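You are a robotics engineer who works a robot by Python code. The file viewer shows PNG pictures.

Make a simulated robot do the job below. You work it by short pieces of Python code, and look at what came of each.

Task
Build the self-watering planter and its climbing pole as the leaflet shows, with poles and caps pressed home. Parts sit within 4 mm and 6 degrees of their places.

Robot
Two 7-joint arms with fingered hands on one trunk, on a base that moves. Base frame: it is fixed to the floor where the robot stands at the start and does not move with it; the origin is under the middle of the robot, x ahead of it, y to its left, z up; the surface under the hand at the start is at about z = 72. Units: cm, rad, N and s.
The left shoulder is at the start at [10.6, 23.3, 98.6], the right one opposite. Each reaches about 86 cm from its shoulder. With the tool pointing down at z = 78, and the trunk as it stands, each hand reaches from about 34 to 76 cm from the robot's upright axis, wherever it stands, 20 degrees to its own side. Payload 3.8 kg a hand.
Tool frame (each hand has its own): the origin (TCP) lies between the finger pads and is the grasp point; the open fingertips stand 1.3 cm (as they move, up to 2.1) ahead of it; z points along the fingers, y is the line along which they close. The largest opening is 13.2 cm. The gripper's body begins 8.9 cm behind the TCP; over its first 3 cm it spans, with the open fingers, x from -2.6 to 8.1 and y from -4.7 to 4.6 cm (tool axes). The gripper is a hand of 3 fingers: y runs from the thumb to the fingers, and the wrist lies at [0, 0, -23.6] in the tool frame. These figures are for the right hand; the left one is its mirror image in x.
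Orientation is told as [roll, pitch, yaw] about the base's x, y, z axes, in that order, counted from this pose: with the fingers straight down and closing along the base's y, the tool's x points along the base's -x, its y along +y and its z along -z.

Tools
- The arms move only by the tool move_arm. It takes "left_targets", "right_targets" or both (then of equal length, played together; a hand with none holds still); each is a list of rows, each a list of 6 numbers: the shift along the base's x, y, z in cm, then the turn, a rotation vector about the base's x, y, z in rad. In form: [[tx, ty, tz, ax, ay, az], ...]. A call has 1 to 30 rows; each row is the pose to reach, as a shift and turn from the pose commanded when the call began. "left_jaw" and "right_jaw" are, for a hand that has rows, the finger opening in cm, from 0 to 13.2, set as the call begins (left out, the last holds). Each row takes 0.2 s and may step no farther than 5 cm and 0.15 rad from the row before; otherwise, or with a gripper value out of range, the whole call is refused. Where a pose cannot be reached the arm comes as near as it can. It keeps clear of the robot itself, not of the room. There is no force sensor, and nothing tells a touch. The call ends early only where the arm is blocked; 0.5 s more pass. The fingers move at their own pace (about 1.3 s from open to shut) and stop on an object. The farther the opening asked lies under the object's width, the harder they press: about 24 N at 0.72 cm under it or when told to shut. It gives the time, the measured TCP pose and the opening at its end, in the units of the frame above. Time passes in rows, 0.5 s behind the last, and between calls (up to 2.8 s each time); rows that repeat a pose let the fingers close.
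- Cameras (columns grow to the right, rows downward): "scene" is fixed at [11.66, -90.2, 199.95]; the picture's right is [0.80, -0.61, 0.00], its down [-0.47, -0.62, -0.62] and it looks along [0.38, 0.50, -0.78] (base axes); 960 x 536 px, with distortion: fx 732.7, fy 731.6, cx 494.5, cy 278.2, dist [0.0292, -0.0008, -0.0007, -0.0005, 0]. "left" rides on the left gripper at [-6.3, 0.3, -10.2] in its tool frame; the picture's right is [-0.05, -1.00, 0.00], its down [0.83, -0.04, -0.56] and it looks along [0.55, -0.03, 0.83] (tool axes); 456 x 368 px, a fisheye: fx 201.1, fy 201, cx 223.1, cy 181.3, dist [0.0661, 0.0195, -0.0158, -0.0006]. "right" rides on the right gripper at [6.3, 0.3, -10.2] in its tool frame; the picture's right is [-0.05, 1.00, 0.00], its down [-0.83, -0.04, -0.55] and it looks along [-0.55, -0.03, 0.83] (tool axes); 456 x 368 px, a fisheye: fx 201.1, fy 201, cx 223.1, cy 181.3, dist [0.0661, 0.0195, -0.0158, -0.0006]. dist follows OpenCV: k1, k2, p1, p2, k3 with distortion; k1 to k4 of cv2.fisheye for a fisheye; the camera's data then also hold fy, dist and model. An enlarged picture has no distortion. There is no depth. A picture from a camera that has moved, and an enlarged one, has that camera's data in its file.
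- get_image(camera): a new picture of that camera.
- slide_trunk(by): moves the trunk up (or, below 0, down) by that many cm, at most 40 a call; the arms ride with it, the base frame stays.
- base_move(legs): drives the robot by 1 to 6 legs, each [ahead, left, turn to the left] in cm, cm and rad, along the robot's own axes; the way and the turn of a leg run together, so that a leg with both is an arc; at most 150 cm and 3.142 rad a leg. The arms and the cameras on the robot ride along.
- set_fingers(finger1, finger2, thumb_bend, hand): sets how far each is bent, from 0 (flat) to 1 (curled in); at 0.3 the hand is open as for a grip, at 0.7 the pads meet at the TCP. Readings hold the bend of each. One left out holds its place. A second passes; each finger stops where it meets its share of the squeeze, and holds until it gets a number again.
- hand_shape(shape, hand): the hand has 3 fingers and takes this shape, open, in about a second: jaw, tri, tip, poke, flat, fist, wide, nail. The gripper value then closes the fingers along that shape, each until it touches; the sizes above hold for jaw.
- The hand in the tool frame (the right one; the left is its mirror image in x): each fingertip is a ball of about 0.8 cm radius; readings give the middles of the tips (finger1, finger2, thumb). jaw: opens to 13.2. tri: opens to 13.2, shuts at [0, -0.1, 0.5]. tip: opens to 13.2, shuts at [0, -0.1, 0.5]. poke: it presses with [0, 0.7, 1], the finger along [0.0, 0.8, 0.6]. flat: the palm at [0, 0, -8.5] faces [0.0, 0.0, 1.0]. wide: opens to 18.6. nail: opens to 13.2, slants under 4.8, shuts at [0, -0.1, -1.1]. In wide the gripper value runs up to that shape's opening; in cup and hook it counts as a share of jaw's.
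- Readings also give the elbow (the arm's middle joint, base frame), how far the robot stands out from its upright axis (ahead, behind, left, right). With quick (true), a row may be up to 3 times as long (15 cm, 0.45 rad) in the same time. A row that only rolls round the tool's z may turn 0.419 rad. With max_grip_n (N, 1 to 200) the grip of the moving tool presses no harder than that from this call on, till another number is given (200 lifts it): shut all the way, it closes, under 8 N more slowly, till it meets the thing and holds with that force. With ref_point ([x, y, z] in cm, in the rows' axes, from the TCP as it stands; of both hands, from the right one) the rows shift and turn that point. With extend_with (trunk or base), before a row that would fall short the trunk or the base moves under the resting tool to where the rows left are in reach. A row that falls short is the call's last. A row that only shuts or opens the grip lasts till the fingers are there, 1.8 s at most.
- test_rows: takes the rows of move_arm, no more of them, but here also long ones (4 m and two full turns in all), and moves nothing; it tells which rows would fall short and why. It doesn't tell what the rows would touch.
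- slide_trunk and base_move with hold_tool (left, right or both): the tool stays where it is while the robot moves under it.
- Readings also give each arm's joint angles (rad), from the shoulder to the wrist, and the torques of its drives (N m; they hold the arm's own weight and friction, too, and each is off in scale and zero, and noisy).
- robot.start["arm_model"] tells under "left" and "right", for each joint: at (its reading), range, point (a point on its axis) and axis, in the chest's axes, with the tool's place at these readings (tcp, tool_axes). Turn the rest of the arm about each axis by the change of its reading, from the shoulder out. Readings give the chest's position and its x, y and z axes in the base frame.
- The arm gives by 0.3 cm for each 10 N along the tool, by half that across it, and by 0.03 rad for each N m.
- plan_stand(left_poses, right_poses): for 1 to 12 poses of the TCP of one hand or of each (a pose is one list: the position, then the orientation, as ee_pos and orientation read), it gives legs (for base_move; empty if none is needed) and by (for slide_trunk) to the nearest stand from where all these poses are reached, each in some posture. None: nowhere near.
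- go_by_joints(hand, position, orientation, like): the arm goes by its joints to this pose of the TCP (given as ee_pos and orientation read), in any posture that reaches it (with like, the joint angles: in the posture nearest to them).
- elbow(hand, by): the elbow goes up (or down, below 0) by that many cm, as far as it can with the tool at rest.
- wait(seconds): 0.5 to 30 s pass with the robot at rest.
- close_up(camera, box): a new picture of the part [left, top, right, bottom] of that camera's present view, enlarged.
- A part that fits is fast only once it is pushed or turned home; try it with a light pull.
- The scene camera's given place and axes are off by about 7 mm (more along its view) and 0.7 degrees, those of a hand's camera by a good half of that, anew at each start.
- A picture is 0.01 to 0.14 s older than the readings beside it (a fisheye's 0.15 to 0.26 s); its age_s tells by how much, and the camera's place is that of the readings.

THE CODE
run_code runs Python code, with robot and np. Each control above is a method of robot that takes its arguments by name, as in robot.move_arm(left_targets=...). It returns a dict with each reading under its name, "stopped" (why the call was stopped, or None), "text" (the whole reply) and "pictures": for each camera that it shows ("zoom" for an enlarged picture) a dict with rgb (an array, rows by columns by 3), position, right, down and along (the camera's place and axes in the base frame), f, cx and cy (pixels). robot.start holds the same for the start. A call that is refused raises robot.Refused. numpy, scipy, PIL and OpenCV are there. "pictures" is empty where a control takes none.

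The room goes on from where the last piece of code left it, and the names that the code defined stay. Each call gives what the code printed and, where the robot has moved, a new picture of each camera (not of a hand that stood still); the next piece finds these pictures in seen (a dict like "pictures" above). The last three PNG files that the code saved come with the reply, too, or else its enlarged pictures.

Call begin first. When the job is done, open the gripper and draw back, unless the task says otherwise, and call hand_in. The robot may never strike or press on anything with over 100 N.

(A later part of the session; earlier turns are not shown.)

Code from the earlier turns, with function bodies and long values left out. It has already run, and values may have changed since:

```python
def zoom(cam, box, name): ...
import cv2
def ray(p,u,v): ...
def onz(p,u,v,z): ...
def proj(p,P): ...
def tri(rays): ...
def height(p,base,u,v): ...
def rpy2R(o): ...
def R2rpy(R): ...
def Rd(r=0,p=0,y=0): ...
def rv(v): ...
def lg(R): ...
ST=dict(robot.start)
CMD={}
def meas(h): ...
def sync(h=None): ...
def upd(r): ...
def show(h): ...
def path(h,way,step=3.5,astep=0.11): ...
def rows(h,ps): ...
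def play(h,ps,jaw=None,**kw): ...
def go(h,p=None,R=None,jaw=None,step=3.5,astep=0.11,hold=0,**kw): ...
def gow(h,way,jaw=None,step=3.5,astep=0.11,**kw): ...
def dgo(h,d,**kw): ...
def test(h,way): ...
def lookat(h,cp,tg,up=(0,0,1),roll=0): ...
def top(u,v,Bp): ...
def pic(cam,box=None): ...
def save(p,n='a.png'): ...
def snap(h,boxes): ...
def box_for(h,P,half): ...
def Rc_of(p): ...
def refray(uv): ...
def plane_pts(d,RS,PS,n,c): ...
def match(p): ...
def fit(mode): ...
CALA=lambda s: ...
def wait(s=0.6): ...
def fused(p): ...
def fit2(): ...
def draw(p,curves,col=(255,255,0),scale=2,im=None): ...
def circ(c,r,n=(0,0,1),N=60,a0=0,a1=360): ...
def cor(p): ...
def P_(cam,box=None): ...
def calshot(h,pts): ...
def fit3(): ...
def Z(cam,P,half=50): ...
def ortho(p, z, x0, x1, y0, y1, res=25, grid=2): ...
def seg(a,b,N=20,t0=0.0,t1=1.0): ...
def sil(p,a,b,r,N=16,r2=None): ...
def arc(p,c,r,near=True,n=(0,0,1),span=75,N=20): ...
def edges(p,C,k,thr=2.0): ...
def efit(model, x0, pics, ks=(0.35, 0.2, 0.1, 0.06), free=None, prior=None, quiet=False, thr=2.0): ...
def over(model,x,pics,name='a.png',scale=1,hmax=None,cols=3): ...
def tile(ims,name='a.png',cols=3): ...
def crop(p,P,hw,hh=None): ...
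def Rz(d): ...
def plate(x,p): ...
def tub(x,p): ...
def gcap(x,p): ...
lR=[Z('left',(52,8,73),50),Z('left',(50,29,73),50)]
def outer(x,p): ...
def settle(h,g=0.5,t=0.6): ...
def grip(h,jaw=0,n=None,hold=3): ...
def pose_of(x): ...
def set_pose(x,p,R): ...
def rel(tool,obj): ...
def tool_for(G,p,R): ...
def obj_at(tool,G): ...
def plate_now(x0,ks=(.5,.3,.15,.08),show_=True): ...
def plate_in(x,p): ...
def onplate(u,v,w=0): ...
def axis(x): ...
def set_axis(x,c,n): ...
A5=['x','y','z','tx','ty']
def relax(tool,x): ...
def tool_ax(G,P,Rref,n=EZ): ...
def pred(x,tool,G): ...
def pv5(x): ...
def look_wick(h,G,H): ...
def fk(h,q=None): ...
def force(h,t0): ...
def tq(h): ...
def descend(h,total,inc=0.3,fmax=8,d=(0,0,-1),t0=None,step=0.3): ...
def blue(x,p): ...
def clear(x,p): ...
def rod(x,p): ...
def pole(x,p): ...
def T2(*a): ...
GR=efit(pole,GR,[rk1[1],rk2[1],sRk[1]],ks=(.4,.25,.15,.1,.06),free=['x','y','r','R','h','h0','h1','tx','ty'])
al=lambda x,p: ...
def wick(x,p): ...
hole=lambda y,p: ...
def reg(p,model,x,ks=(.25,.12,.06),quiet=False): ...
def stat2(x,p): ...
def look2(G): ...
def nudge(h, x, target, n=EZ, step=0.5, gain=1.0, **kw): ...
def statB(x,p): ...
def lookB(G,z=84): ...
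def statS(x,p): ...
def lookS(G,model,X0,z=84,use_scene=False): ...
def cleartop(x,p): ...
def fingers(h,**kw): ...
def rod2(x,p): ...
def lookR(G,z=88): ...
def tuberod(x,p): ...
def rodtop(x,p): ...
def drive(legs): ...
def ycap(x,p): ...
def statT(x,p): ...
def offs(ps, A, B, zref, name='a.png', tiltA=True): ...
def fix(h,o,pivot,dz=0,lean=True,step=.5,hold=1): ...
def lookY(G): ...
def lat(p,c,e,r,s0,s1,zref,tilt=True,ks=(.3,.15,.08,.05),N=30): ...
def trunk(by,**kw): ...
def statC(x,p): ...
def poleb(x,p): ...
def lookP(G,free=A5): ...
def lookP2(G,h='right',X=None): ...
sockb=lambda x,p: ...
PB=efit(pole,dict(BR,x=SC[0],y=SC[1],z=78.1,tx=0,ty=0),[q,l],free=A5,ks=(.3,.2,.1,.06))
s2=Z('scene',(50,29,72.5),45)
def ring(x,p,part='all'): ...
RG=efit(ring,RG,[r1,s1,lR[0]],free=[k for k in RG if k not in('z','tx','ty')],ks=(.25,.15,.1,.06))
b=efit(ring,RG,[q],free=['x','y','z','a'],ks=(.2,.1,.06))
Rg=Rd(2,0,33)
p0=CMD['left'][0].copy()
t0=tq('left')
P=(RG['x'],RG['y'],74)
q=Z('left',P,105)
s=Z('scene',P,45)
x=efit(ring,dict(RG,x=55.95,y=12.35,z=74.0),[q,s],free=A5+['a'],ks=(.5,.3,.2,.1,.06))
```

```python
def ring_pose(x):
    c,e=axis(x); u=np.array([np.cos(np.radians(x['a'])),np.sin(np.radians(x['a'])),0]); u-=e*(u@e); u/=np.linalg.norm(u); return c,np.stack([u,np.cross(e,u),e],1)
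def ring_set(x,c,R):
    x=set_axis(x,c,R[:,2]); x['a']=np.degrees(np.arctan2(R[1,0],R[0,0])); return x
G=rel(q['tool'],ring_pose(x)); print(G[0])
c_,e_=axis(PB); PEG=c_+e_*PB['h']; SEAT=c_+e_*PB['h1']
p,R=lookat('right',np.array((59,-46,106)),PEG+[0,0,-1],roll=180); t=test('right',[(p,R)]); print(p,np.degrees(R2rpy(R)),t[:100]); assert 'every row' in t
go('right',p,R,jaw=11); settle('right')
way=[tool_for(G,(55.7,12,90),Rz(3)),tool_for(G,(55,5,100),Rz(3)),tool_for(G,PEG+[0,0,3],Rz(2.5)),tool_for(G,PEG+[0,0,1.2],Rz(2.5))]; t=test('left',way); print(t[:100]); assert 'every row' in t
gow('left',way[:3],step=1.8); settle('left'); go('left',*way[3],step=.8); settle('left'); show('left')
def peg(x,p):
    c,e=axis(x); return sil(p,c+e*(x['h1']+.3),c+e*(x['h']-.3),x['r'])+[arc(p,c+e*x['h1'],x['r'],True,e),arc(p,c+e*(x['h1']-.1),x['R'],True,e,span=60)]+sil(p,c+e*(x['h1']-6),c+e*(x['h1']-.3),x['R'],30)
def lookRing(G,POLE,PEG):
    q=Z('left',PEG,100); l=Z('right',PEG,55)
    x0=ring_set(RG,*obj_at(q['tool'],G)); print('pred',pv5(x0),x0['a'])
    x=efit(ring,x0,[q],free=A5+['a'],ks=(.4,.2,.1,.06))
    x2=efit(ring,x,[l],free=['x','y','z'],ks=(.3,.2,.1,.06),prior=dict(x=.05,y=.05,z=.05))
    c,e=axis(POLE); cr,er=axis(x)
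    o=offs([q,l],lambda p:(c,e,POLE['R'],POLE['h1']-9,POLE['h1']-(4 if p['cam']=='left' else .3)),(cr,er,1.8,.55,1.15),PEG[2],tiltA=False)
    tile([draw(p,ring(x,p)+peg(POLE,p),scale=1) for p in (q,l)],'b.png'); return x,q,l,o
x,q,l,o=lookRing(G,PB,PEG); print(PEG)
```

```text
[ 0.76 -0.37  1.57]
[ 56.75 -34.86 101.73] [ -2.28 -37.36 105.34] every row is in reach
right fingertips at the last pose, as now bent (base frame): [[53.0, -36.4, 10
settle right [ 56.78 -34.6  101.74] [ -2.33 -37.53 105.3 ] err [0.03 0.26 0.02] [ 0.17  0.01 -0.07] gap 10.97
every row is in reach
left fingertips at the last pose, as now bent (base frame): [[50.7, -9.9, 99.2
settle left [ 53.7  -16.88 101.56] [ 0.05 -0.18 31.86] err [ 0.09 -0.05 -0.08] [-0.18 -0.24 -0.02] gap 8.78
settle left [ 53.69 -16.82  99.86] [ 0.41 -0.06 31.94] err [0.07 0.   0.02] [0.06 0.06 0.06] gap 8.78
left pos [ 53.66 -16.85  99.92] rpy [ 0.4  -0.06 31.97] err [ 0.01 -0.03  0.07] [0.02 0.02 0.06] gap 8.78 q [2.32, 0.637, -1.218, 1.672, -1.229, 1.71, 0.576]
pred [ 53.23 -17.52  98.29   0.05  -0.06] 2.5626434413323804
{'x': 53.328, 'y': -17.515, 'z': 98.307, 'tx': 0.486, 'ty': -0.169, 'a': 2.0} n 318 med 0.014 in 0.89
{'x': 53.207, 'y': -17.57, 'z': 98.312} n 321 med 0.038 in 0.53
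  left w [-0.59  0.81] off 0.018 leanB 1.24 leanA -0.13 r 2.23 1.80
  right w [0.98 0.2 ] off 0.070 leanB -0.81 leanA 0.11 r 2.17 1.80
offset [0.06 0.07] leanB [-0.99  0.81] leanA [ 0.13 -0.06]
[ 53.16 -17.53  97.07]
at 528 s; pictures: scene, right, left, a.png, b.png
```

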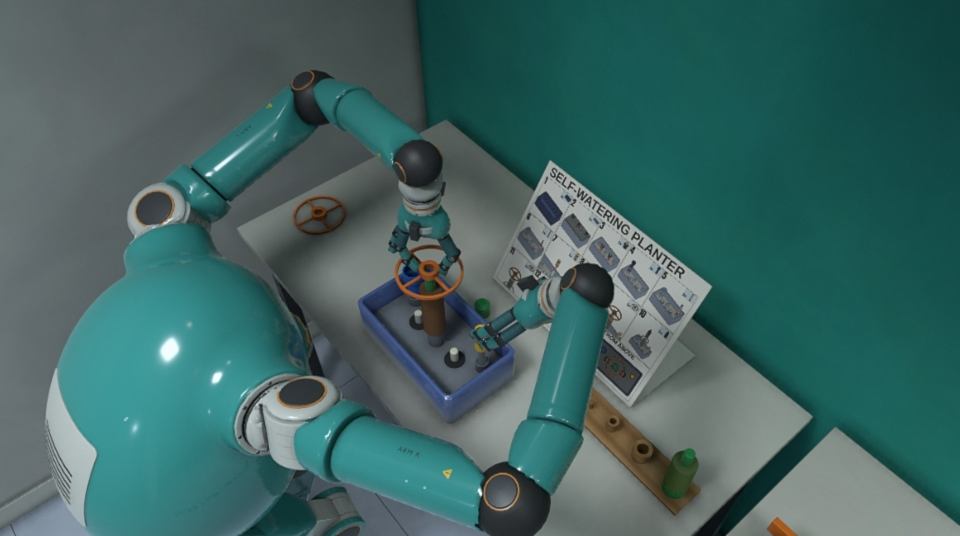

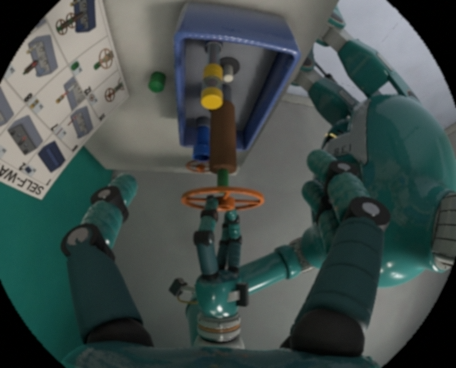

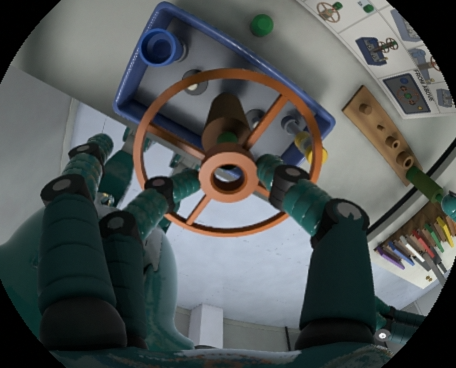

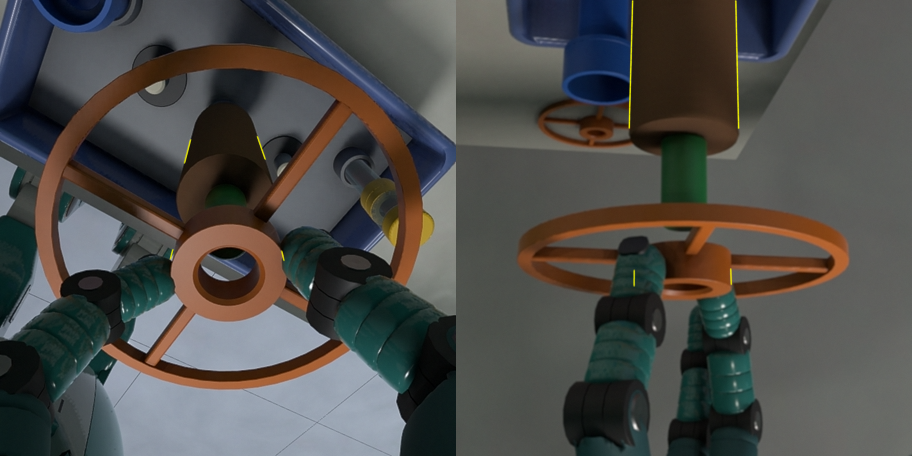

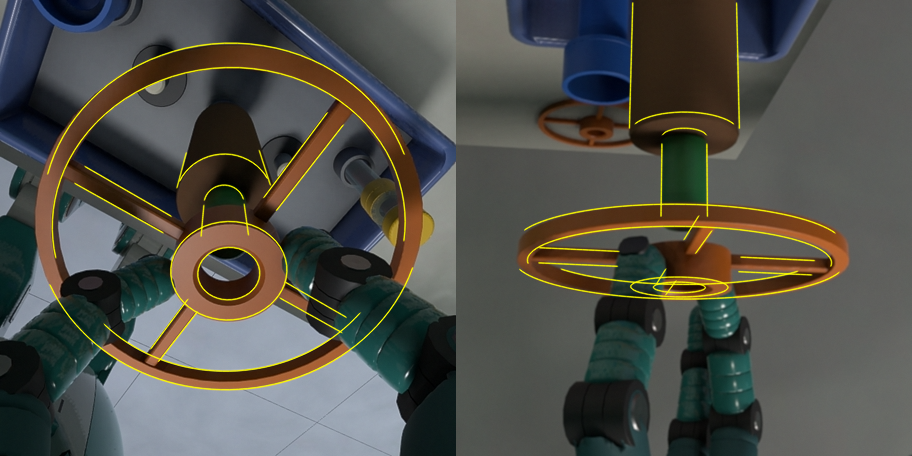

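```python
go('left',CMD['left'][0]+[-0.03,-0.03,-0.7],Rz(0.4)@CMD['left'][1],step=.4,hold=1); t0=tq('left')
hit=descend('left',1.8,0.3,3,t0=t0); wait()
x,q,l,o=lookRing(G,PB,PEG-[0,0,1.5]); save(np.zeros((8,8,3),np.uint8),'a.png')
```

```text
0.30 pos [ 53.48 -16.77  98.8 ] err [-0.14  0.08 -0.05] F [-0.1 -0.4  0.6] gap 8.78
  0.60 pos [ 53.5  -16.74  98.52] err [-0.12  0.11 -0.03] F [ 0.2 -0.3 -0.9] gap 8.78
  0.90 pos [ 53.54 -16.77  98.27] err [-0.08  0.08  0.02] F [-0.2  0.   0.7] gap 8.78
  1.20 pos [ 53.55 -16.73  97.76] err [-0.07  0.12 -0.19] F [ 0.5 -0.1 -0.6] gap 8.78
  1.50 pos [ 53.49 -16.78  97.49] err [-0.13  0.07 -0.16] F [ 0.2 -0.3 -0.3] gap 8.78
  1.80 pos [ 53.51 -16.77  97.35] err [-0.11  0.08 -0.  ] F [ 0.7 -0.7 -1.3] gap 8.78
pred [ 53.1  -17.46  95.75   0.2   -0.07] 3.095186537844346
{'x': 53.202, 'y': -17.453, 'z': 95.772, 'tx': 0.655, 'ty': -0.282, 'a': 2.531} n 322 med 0.013 in 0.87
{'x': 53.153, 'y': -17.583, 'z': 95.814} n 314 med 0.033 in 0.58
  left w [-0.61  0.79] off -0.049 leanB 5.29 leanA -0.13 r 2.23 1.78
  right w [0.98 0.2 ] off -0.074 leanB 0.62 leanA 0.11 r 2.17 1.80
offset [-0.06 -0.1 ] leanB [-0.6   6.21] leanA [ 0.13 -0.06]
at 532 s; pictures: scene, left, b.png, a.png
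```

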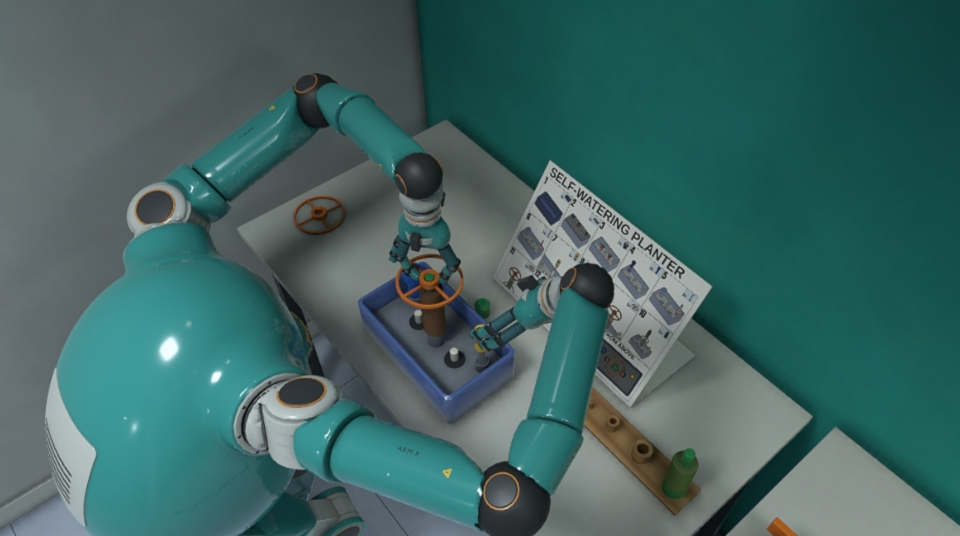

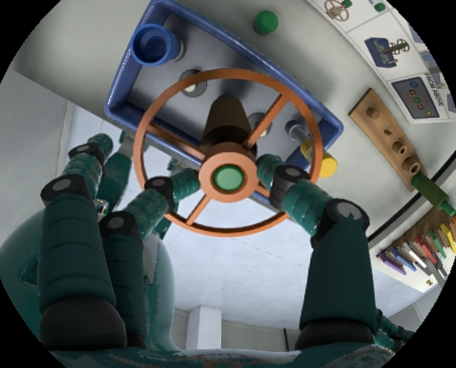

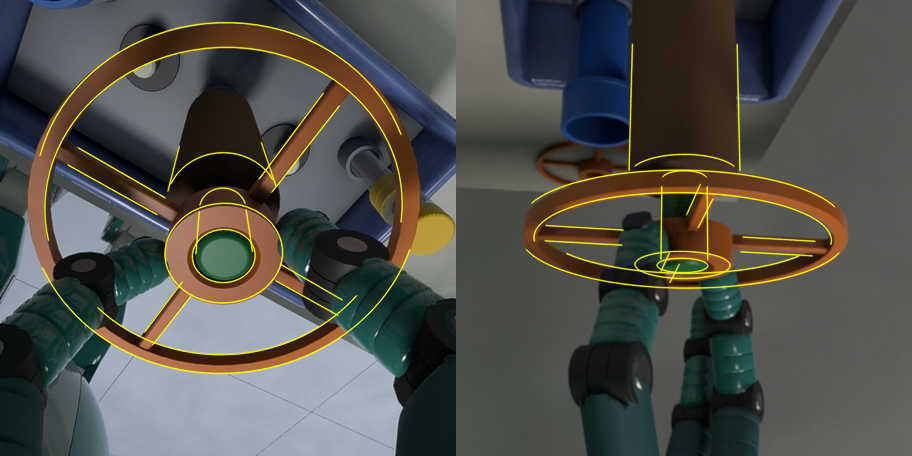

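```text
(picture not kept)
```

```python
hit=descend('left',1.8,0.6,3,t0=t0)
if not hit: hit=descend('left',1.0,0.15,2.5,t0=t0)
print(hit,obj_at(meas('left'),G)[0])
if hit and obj_at(meas('left'),G)[0][2]<93.8:
    dgo('left',(0,0,0.1),hold=1)
    fingers('left',finger2=0.55,thumb_bend=0.55); wait(0.5)
    dgo('left',(0,0,2),step=.4); dgo('left',(0,0,5),step=1.2); settle('left')
q=Z('left',SEAT,80); l=Z('right',SEAT,55); s=Z('scene',SEAT,45)
R1=efit(ring,dict(RG,x=SEAT[0],y=SEAT[1],z=93.48,a=2.5),[q,l,s],free=A5+['a'],ks=(.4,.2,.1,.06))
tile([draw(p,ring(R1,p),scale=1) for p in (q,l,crop(s,SEAT,228))])
```

```text
0.60 pos [ 53.6  -16.83  96.76] err [-0.02  0.02  0.01] F [-0.2  0.1  0.2] gap 8.78
  1.20 pos [ 53.59 -16.85  96.14] err [-0.03  0.   -0.01] F [ 0.2 -0.5 -1. ] gap 8.78
  1.80 pos [ 53.65 -16.83  95.61] err [0.03 0.02 0.06] F [-0.2 -0.2  0.1] gap 8.78
  0.15 pos [ 53.61 -16.83  95.43] err [-0.01  0.02  0.03] F [ 0.5 -0.5 -0.8] gap 8.78
  0.30 pos [ 53.53 -16.74  95.37] err [-0.09  0.11  0.12] F [0.1 0.1 0.4] gap 8.78
  0.45 pos [ 53.52 -16.84  95.18] err [-0.1   0.01  0.08] F [-0.1 -0.3 -1.2] gap 8.78
  0.60 pos [ 53.62 -16.72  95.06] err [0.   0.13 0.11] F [-0.7 -1.3  0.8] gap 8.79
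  0.75 pos [ 53.55 -16.82  95.02] err [-0.07  0.03  0.22] F [ 0.1 -0.3  3. ] gap 8.79
True [ 53.1  -17.53  93.45]
tips [[-1.23, 7.43, 0.55], [1.2, 3.1, 0.61], [0.03, -3.37, 0.45]] [0.3, 0.56, 0.55] 9.39
settle left [ 53.45 -16.78 101.93] [ 0.48 -0.02 32.5 ] err [-0.17  0.07  0.02] [0.07 0.1  0.19] gap 9.35
{'x': 53.166, 'y': -17.591, 'z': 93.705, 'tx': -0.409, 'ty': 0.187, 'a': 1.932} n 922 med 0.025 in 0.69
at 543 s; pictures: scene, left, a.png
```

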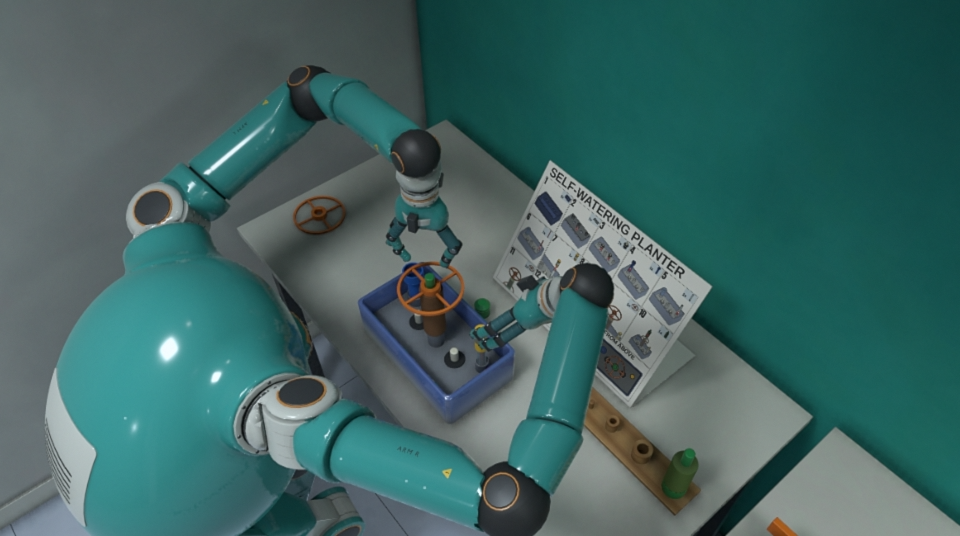

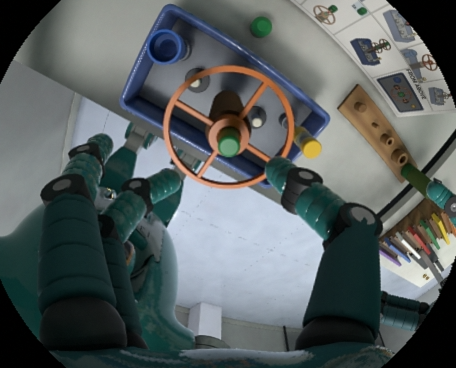

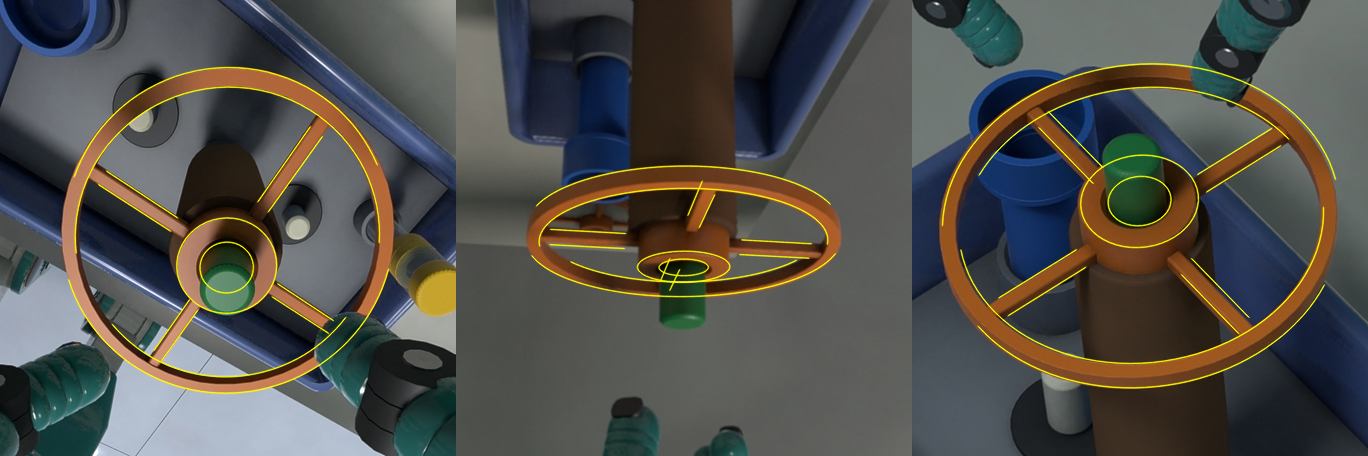

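```python
p,R=lookat('left',np.array((78,-3,107)),PEG+[0,0,1],roll=-100); way=[((58,-10,106),CMD['left'][1]),(p,R)]; t=test('left',way); print(p,np.degrees(R2rpy(R)),t[:100]); assert 'every row' in t
gow('left',way,jaw=10); settle('left'); print(ST['left_elbow'])
Rg=Rd(0,0,-70); pg=np.array([GR['x'],GR['y'],82.6])-Rg@[0,0.13,0]
way=[((58,-48,103),Rd(0,-15,40)),((64,-60,98),Rd(0,-5,-30)),(pg+[0,0,10],Rg)]
t=test('right',way+[(pg,Rg),(pg+[0,0,8],Rg),((60,-55,100),Rg),((53,-38,110),Rg),(PEG+[0,0,13],Rd(0,0,-70)),(PEG+[0,0,6],Rd(0,0,-70))]); print(t[:400]); assert 'every row' in t
gow('right',way,jaw=7); settle('right')
go('right',pg+[0,0,5],Rg,step=1.5); settle('right'); show('right')
q=Z('right',(GR['x'],GR['y'],82),70); l=Z('left',PEG,45)
b=efit(pole,GR,[q],free=['x','y'],ks=(.2,.1,.06))
tile([draw(q,pole(b,q),scale=1),draw(l,peg(PB,l),scale=1)])
```

```text
[ 68.4   -9.14 103.41] [-70.15  -4.34 -25.66] every row is in reach
left fingertips at the last pose, as now bent (base frame): [[70.9, -8.1, 96.3
settle left [ 68.47  -9.09 103.36] [-70.17  -4.51 -25.7 ] err [ 0.07  0.05 -0.05] [-0.09 -0.14 -0.03] gap 9.94
[51.23, 22.33, 103.06]
every row is in reach
right fingertips at the last pose, as now bent (base frame): [[58.7, -14.3, 102.5], [59.6, -16.6, 102.5], [47.2, -19.8, 102.6]]
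settle right [ 70.01 -67.33  92.42] [  0.11   0.15 -70.04] err [-0.15 -0.01 -0.18] [ 0.18 -0.06 -0.04] gap 6.96
settle right [ 70.13 -67.4   87.56] [ -0.04   0.14 -69.94] err [-0.03 -0.08 -0.04] [0.11 0.09 0.06] gap 6.96
right pos [ 70.24 -67.37  87.58] rpy [ -0.11   0.11 -69.84] err [ 0.1  -0.01 -0.  ] [0.01 0.1  0.13] gap 6.96 q [1.742, 1.407, -1.199, 0.864, 1.67, -1.607, -0.475]
{'x': 70.217, 'y': -67.256} n 174 med 0.013 in 0.93
at 556 s; pictures: scene, right, left, a.png
```

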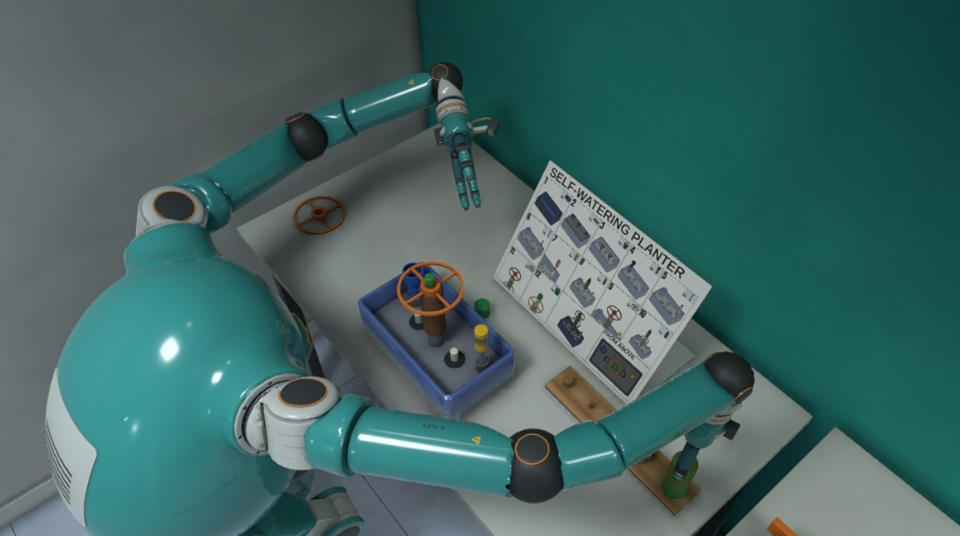

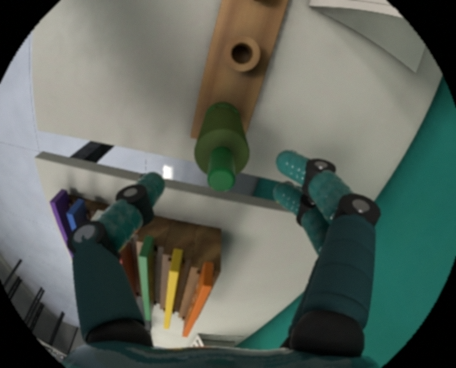

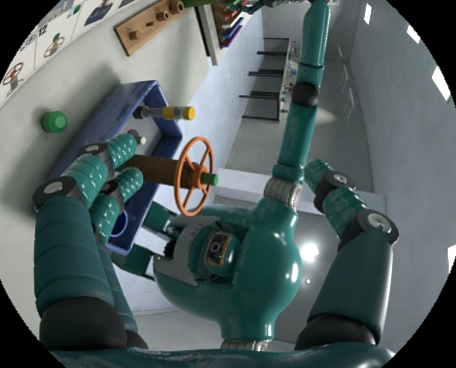

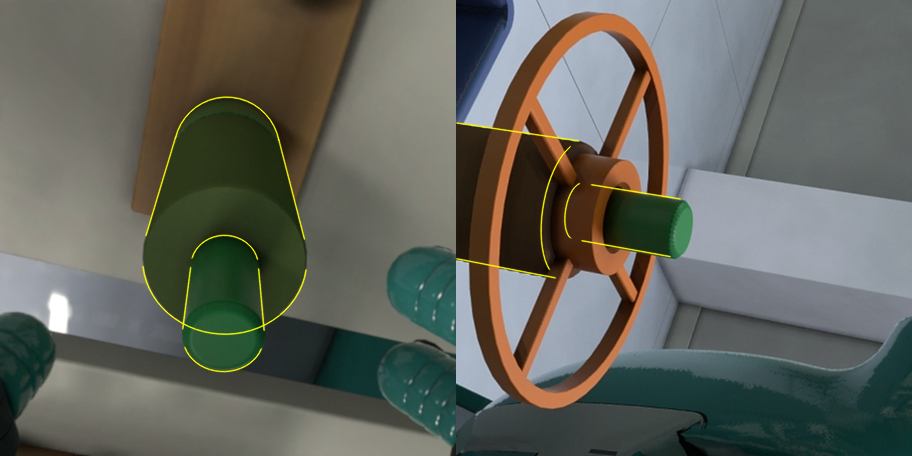

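```python
pg=np.array([70.24,-67.26,82.6])-Rg@[0,0.13,0]
go('right',pg,Rg,step=1); settle('right',g=.3)
grip('right',0,n=24)
t0=tq('right'); descend('right',3.0,1.0,12,d=(0,0,1),t0=t0,step=.4)
dgo('right',(0,0,3),step=0.7); c=settle('right')
P=(70.2,-67.3,81)
q=Z('right',(70.2,-67.3,88),85); s=Z('scene',P,60)
x=efit(pole,dict(GR,z=79),[q],free=A5,ks=(.3,.2,.1,.06)); G=relax(q['tool'],x); print(G)
tile([draw(p,pole(x,p),scale=1) for p in (q,crop(s,P,228))])
```

```text
settle right [ 70.3  -67.35  82.61] [ -0.03   0.15 -69.9 ] err [ 0.18 -0.05  0.01] [0.13 0.08 0.1 ] gap 6.96
grip 3.59 [[1.17, 2.75, 0.48], [-1.17, 2.66, 0.5], [-0.02, -2.5, 0.41]] [0.59, 0.59, 0.6]
  1.00 pos [ 70.26 -67.3   83.54] err [ 0.09  0.02 -0.06] F [ 0.3 -0.  -0.6] gap 3.59
  2.00 pos [ 70.36 -67.38  84.64] err [ 0.19 -0.06  0.04] F [-0.  -0.2  0.2] gap 3.59
  3.00 pos [ 70.28 -67.34  85.62] err [ 0.11 -0.02  0.02] F [0.1 0.2 0. ] gap 3.59
settle right [ 70.12 -67.33  88.52] [ -0.02   0.14 -69.95] err [-0.06 -0.02 -0.09] [0.09 0.04 0.02] gap 3.59
{'x': 70.068, 'y': -67.236, 'z': 78.98, 'tx': 1.251, 'ty': 0.62} n 170 med 0.007 in 0.96
(array([ 0.09, -0.01,  9.54]), array([ 0.01,  0.02, -1.  ]))
at 566 s; pictures: scene, right, a.png
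```

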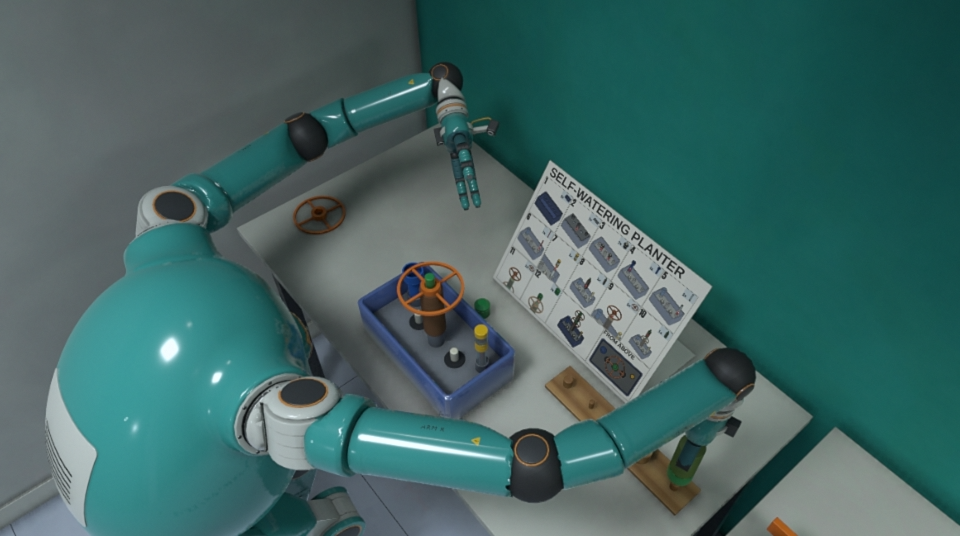

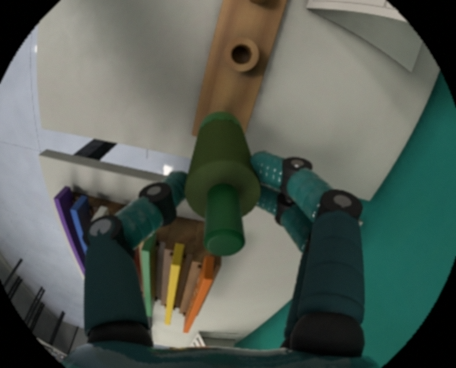

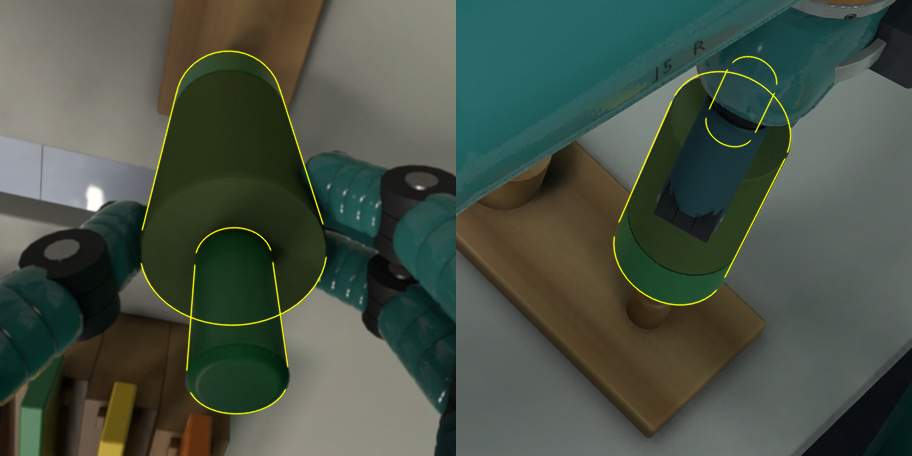

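```python
Rr=Rd(0,0,-70)
way=[tool_ax(G,(66,-62,87),Rg),tool_ax(G,(55,-42,100),Rg),tool_ax(G,PEG+[0,0,3.5],Rr),tool_ax(G,PEG+[0,0,1.5],Rr)]; t=test('right',way); print(t[:200]); assert 'every row' in t
gow('right',way[:3],step=2.2,astep=.08); settle('right'); go('right',*way[3],step=.8); settle('right'); show('right')
def lookG(G):
    q=Z('right',PEG+[0,0,2],62); l=Z('left',PEG+[0,0,1],62); s=crop(Z('scene',PEG+[0,0,1],55),PEG+[0,0,1],228)
    x0=pred(GR,q['tool'],G); print('pred',pv5(x0)); c,e=axis(x0); cb,eb=axis(PB)
    A=lambda p:(cb,eb,2.18,3.2,7.5) if p['cam']=='right' else ((cb,eb,.885,16.9,18.7) if c[2]>97.3 and p['cam']=='left' else (cb,eb,2.18,7,13.5))
    B=lambda p:(c,e,2.19,.3,7.5)
    return offs([q,l,s],A,B,97.0,tiltA=False),c,q,l
o,c,q,l=lookG(G)
```

```text
every row is in reach
right fingertips at the last pose, as now bent (base frame): [[55.3, -15.7, 107.7], [56.0, -18.0, 107.7], [50.7, -18.6, 107.7]]
settle right [ 52.98 -17.85 110.07] [  1.24   0.23 -69.87] err [-0.02 -0.12 -0.04] [-0.1   0.1   0.13] gap 3.59
settle right [ 52.94 -17.75 108.2 ] [  1.24   0.21 -69.86] err [-0.05 -0.02  0.1 ] [-0.12  0.09  0.13] gap 3.59
right pos [ 53.01 -17.73 108.24] rpy [  1.26   0.17 -69.79] err [0.04 0.01 0.09] [-0.09  0.02  0.14] gap 3.59 q [2.447, 0.983, -1.222, 1.81, 2.103, -1.772, 1.112]
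pred [ 53.09 -17.57  98.67   0.1    0.11]
  right w [-0.95 -0.32] off 0.065 leanB 0.35 leanA -0.10 r 2.20 2.17
  left w [-0.51  0.86] off -0.228 leanB 0.72 leanA -0.12 r 0.89 2.18
  scene w [ 0.87 -0.49] off 0.136 leanB -0.71 leanA 0.14 r 2.18 2.19
offset [ 0.01 -0.25] leanB [-0.53  0.51] leanA [ 0.13 -0.06]
at 574 s; pictures: scene, right, a.png
```

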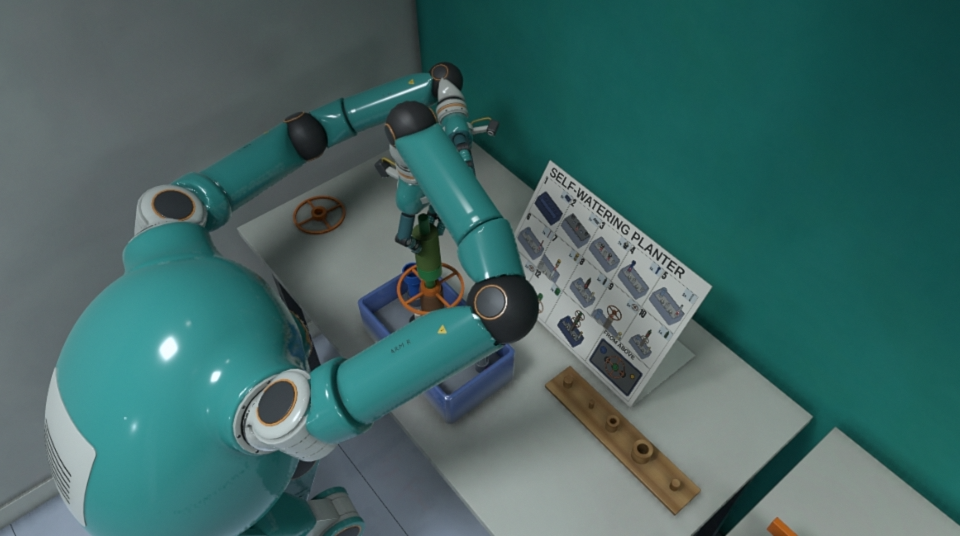

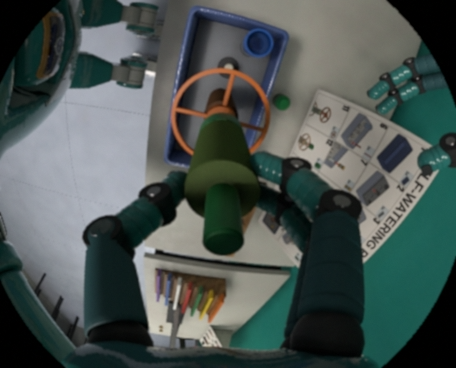

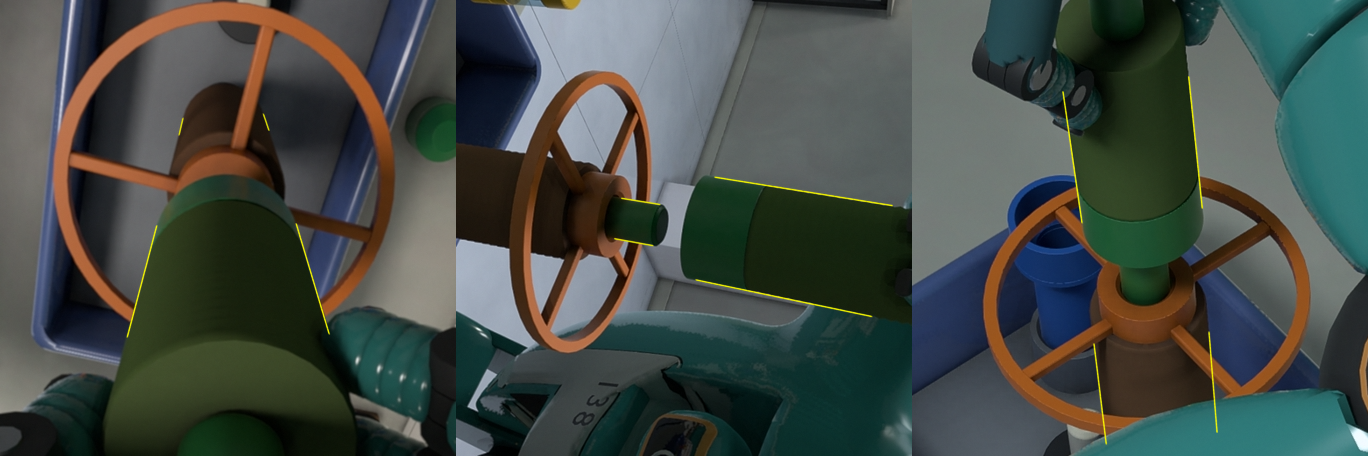

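```python
piv=np.array([c[0],c[1],97.0])
fix('right',o,piv,dz=97.55-c[2]); wait(); o,c,q,l=lookG(G)
if np.linalg.norm(o[0])>0.06:
    dgo('right',(-0.8*o[0][0],-0.8*o[0][1],-0.1),hold=1); wait(); o,c,q,l=lookG(G)
if np.linalg.norm(o[0])<0.1:
    t0=tq('right'); hit=descend('right',3.3,0.3,6,t0=t0); wait()
    l=Z('left',PEG+[0,0,-1],42); print(pv5(pred(GR,P_('right')['tool'],G))); tile([l])
```

```text
pred [ 53.21 -17.36  97.51   0.61  -0.19]
  right w [-0.96 -0.27] off -0.075 leanB -0.04 leanA -0.11 r 2.19 2.17
  left w [-0.51  0.86] off -0.017 leanB 0.14 leanA -0.12 r 0.89 2.18
  scene w [ 0.87 -0.49] off 0.049 leanB -0.23 leanA 0.14 r 2.18 2.19
offset [0.07 0.02] leanB [-0.06  0.2 ] leanA [ 0.13 -0.06]
pred [ 53.19 -17.33  97.32   0.6   -0.21]
  right w [-0.96 -0.27] off -0.082 leanB 0.00 leanA -0.11 r 2.20 2.17
  left w [-0.51  0.86] off -0.019 leanB 0.15 leanA -0.12 r 0.89 2.18
  scene w [ 0.87 -0.49] off 0.052 leanB -0.25 leanA 0.14 r 2.18 2.19
offset [0.08 0.03] leanB [-0.1   0.19] leanA [ 0.13 -0.06]
  0.30 pos [ 53.19 -17.56 106.61] err [ 0.19  0.05 -0.02] F [-0.1 -0.2  0.9] gap 3.59
  0.60 pos [ 53.09 -17.44 106.38] err [0.09 0.17 0.05] F [ 0.1 -0.6  1.5] gap 3.59
  0.90 pos [ 53.15 -17.58 106.13] err [0.15 0.03 0.1 ] F [-0.3 -0.1  0.2] gap 3.59
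  1.20 pos [ 53.06 -17.55 105.84] err [0.06 0.06 0.11] F [ 0.2 -0.5  0.7] gap 3.59
  1.50 pos [ 53.21 -17.56 105.46] err [0.21 0.05 0.03] F [-0.4 -0.1  0.2] gap 3.59
  1.80 pos [ 53.21 -17.47 105.18] err [0.21 0.14 0.05] F [-0.4 -0.2  1.4] gap 3.59
  2.10 pos [ 53.13 -17.59 104.89] err [0.13 0.02 0.06] F [-0.3 -0.4  0.8] gap 3.59
  2.40 pos [ 53.18 -17.64 104.45] err [ 0.18 -0.03 -0.08] F [-0.5 -0.3  0.7] gap 3.59
  2.70 pos [ 53.09 -17.6  104.45] err [0.09 0.01 0.22] F [-1.4 -0.7  7.2] gap 3.58
[ 53.06 -17.41  94.9    0.65  -0.26]
at 582 s; pictures: scene, right, a.png
```

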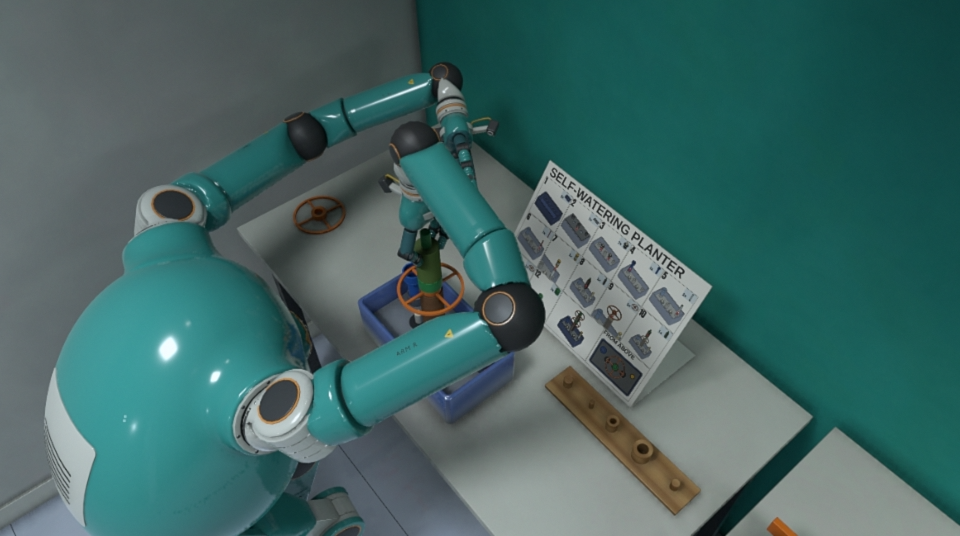

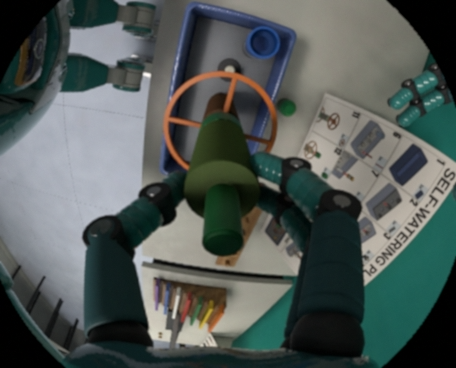

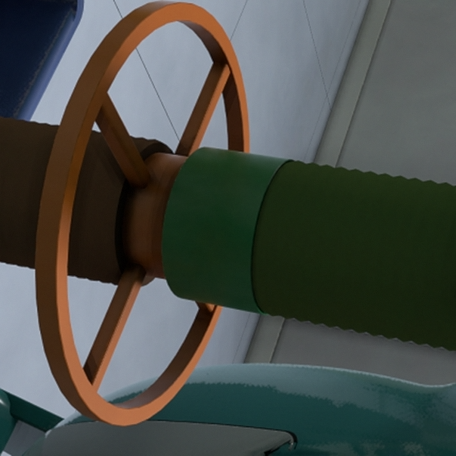

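```python
hit=descend('right',1.2,0.2,28,t0=t0); wait()
p,R=meas('right'); e=p-CMD['right'][0]; print(e)
l0=Z('left',PEG+[0,0,-2],45)
dgo('right',(0,0,e[2]),step=.3,hold=1); wait(); la=Z('left',PEG+[0,0,-2],45); t1=tq('right')
descend('right',0.6,0.2,14,d=(0,0,1),t0=t1); wait()
l2=Z('left',PEG+[0,0,-2],45)
tile([la,l2,np.clip(cv2.absdiff(la['rgb'],l2['rgb']).astype(int)*3,0,255).astype(np.uint8)])
```

```text
0.20 pos [ 53.06 -17.6  104.44] err [0.06 0.01 0.41] F [ 0.1 -0.8  8.1] gap 3.62
  0.40 pos [ 53.07 -17.57 104.4 ] err [0.07 0.04 0.57] F [-1.1 -2.1 13.9] gap 3.63
  0.60 pos [ 52.98 -17.58 104.44] err [-0.02  0.03  0.81] F [-1.  -3.2 20.1] gap 3.66
  0.80 pos [ 52.98 -17.57 104.42] err [-0.02  0.04  0.99] F [-1.2 -3.4 21.9] gap 3.7
  1.00 pos [ 52.95 -17.6  104.39] err [-0.05  0.01  1.16] F [-1.4 -1.7 27.9] gap 3.73
  1.20 pos [ 53.04 -17.6  104.28] err [0.04 0.01 1.25] F [-2.3 -3.  30. ] gap 3.73
[ 0.05 -0.    1.25]
  0.20 pos [ 53.17 -17.62 104.37] err [ 0.17 -0.01 -0.11] F [ 1.6  1.9 -7.7] gap 3.67
  0.40 pos [ 53.17 -17.5  104.62] err [ 0.17  0.11 -0.06] F [ 2.   2.6 -9.4] gap 3.66
  0.60 pos [ 53.21 -17.46 104.85] err [ 0.21  0.15 -0.03] F [ 1.5  1.9 -7.8] gap 3.65
at 590 s; pictures: scene, right, a.png
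```

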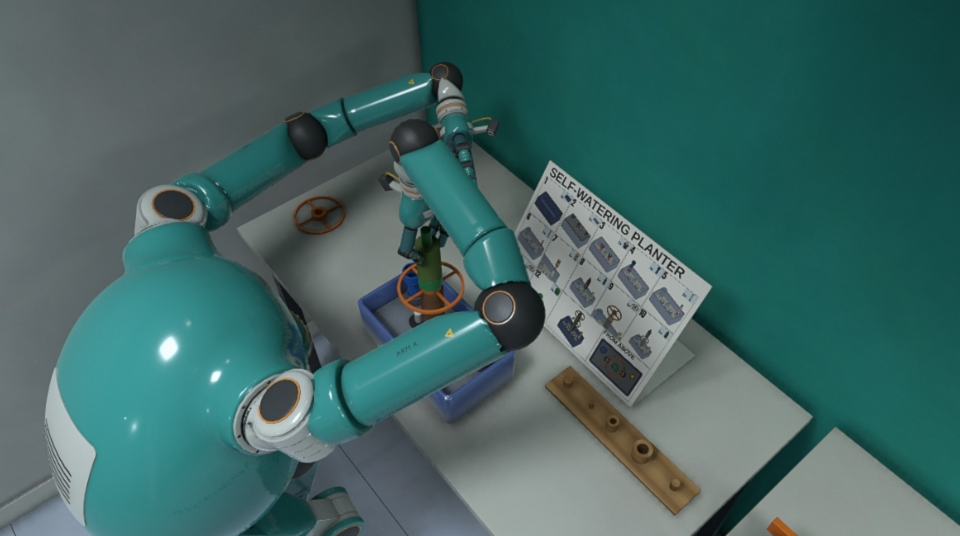

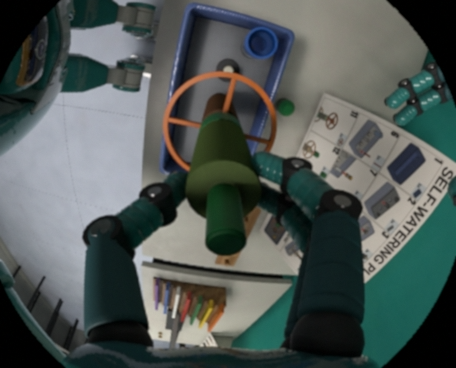

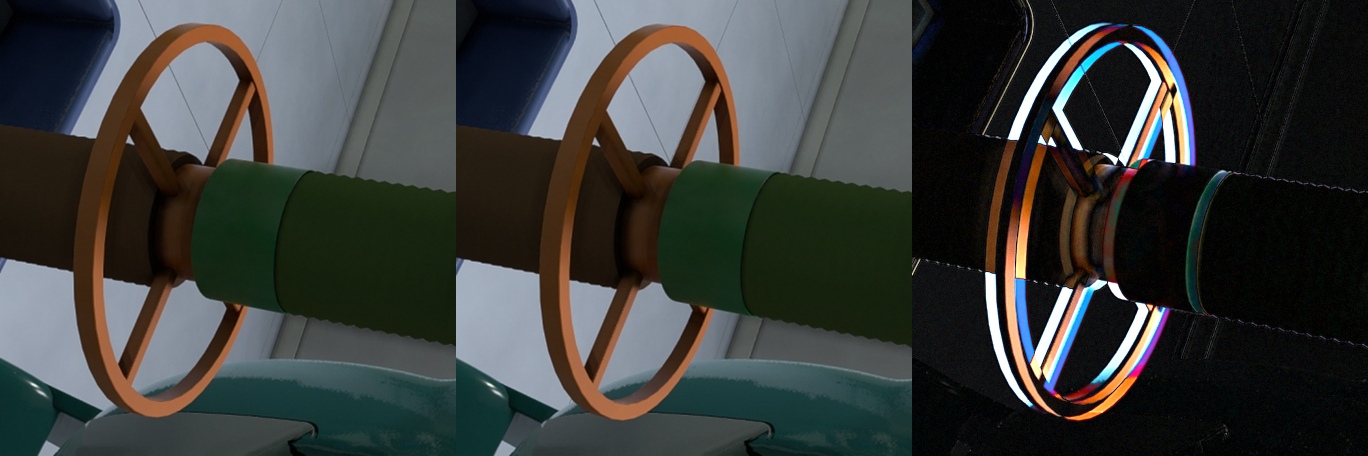

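```python
descend('right',1.4,0.2,6,t0=t1)
dgo('right',(0,0,0.3),step=.3)
go('right',jaw=7,hold=3); dgo('right',(0,0,3),step=1.0); wait()
l=Z('left',PEG+[0,0,7],75)
trunk(7)
q=Z('right',PEG+[0,0,8],70); s=crop(Z('scene',PEG+[0,0,5],60),PEG+[0,0,5],228)
PG=efit(pole,dict(GR,x=PEG[0],y=PEG[1],z=94.8,tx=0,ty=0),[q,l,s],free=A5,ks=(.3,.2,.1,.06)); c_,e_=axis(PG); SEAT2=c_+e_*PG['h1']; PEG2=c_+e_*PG['h']; print(SEAT2,PEG2)
p_=onz(crop(s2,(50.5,29,72.5),228),1617-1368,148,73.25); print(p_)
RG2=efit(ring,dict(RG,x=p_[0],y=p_[1],a=-4),[s2,lR[1]],free=['x','y','a'],ks=(.4,.25,.15,.1,.06))
tile([draw(p,pole(PG,p),scale=1) for p in (q,l,s)]+[draw(crop(s2,p_,228),ring(RG2,s2),scale=1)],cols=4)
```

```text
0.20 pos [ 53.14 -17.52 104.5 ] err [ 0.14  0.09 -0.18] F [ 1.1  1.9 -7.2] gap 3.65
  0.40 pos [ 53.13 -17.54 104.47] err [ 0.13  0.07 -0.01] F [ 0.9  1.4 -4.9] gap 3.65
  0.60 pos [ 53.21 -17.54 104.54] err [0.21 0.07 0.26] F [-0.2  1.2 -0.6] gap 3.65
  0.80 pos [ 53.03 -17.53 104.47] err [0.03 0.08 0.39] F [-0.4  1.3  2.5] gap 3.65
  1.00 pos [ 53.   -17.51 104.44] err [-0.    0.1   0.56] F [-1.2  0.6  5.4] gap 3.65
  1.20 pos [ 53.16 -17.55 104.34] err [0.16 0.06 0.66] F [-1.7  0.3 10.3] gap 3.66
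trunk [-44.0, 4.2] [13.63, -12.0, 114.49] [0.9548, 0.0015, -0.2973] [ 68.52  -9.08 110.48] [ 53.12 -17.6  113.92]
{'x': 53.132, 'y': -17.444, 'z': 94.917, 'tx': -0.093, 'ty': 0.187} n 483 med 0.025 in 0.66
[ 53.12 -17.41 105.48] [ 53.11 -17.4  109.08]
[53.05 31.68 73.25]
{'x': 53.014, 'y': 31.583, 'a': -1.339} n 625 med 0.028 in 0.66
at 600 s; pictures: scene, right, left, a.png
```

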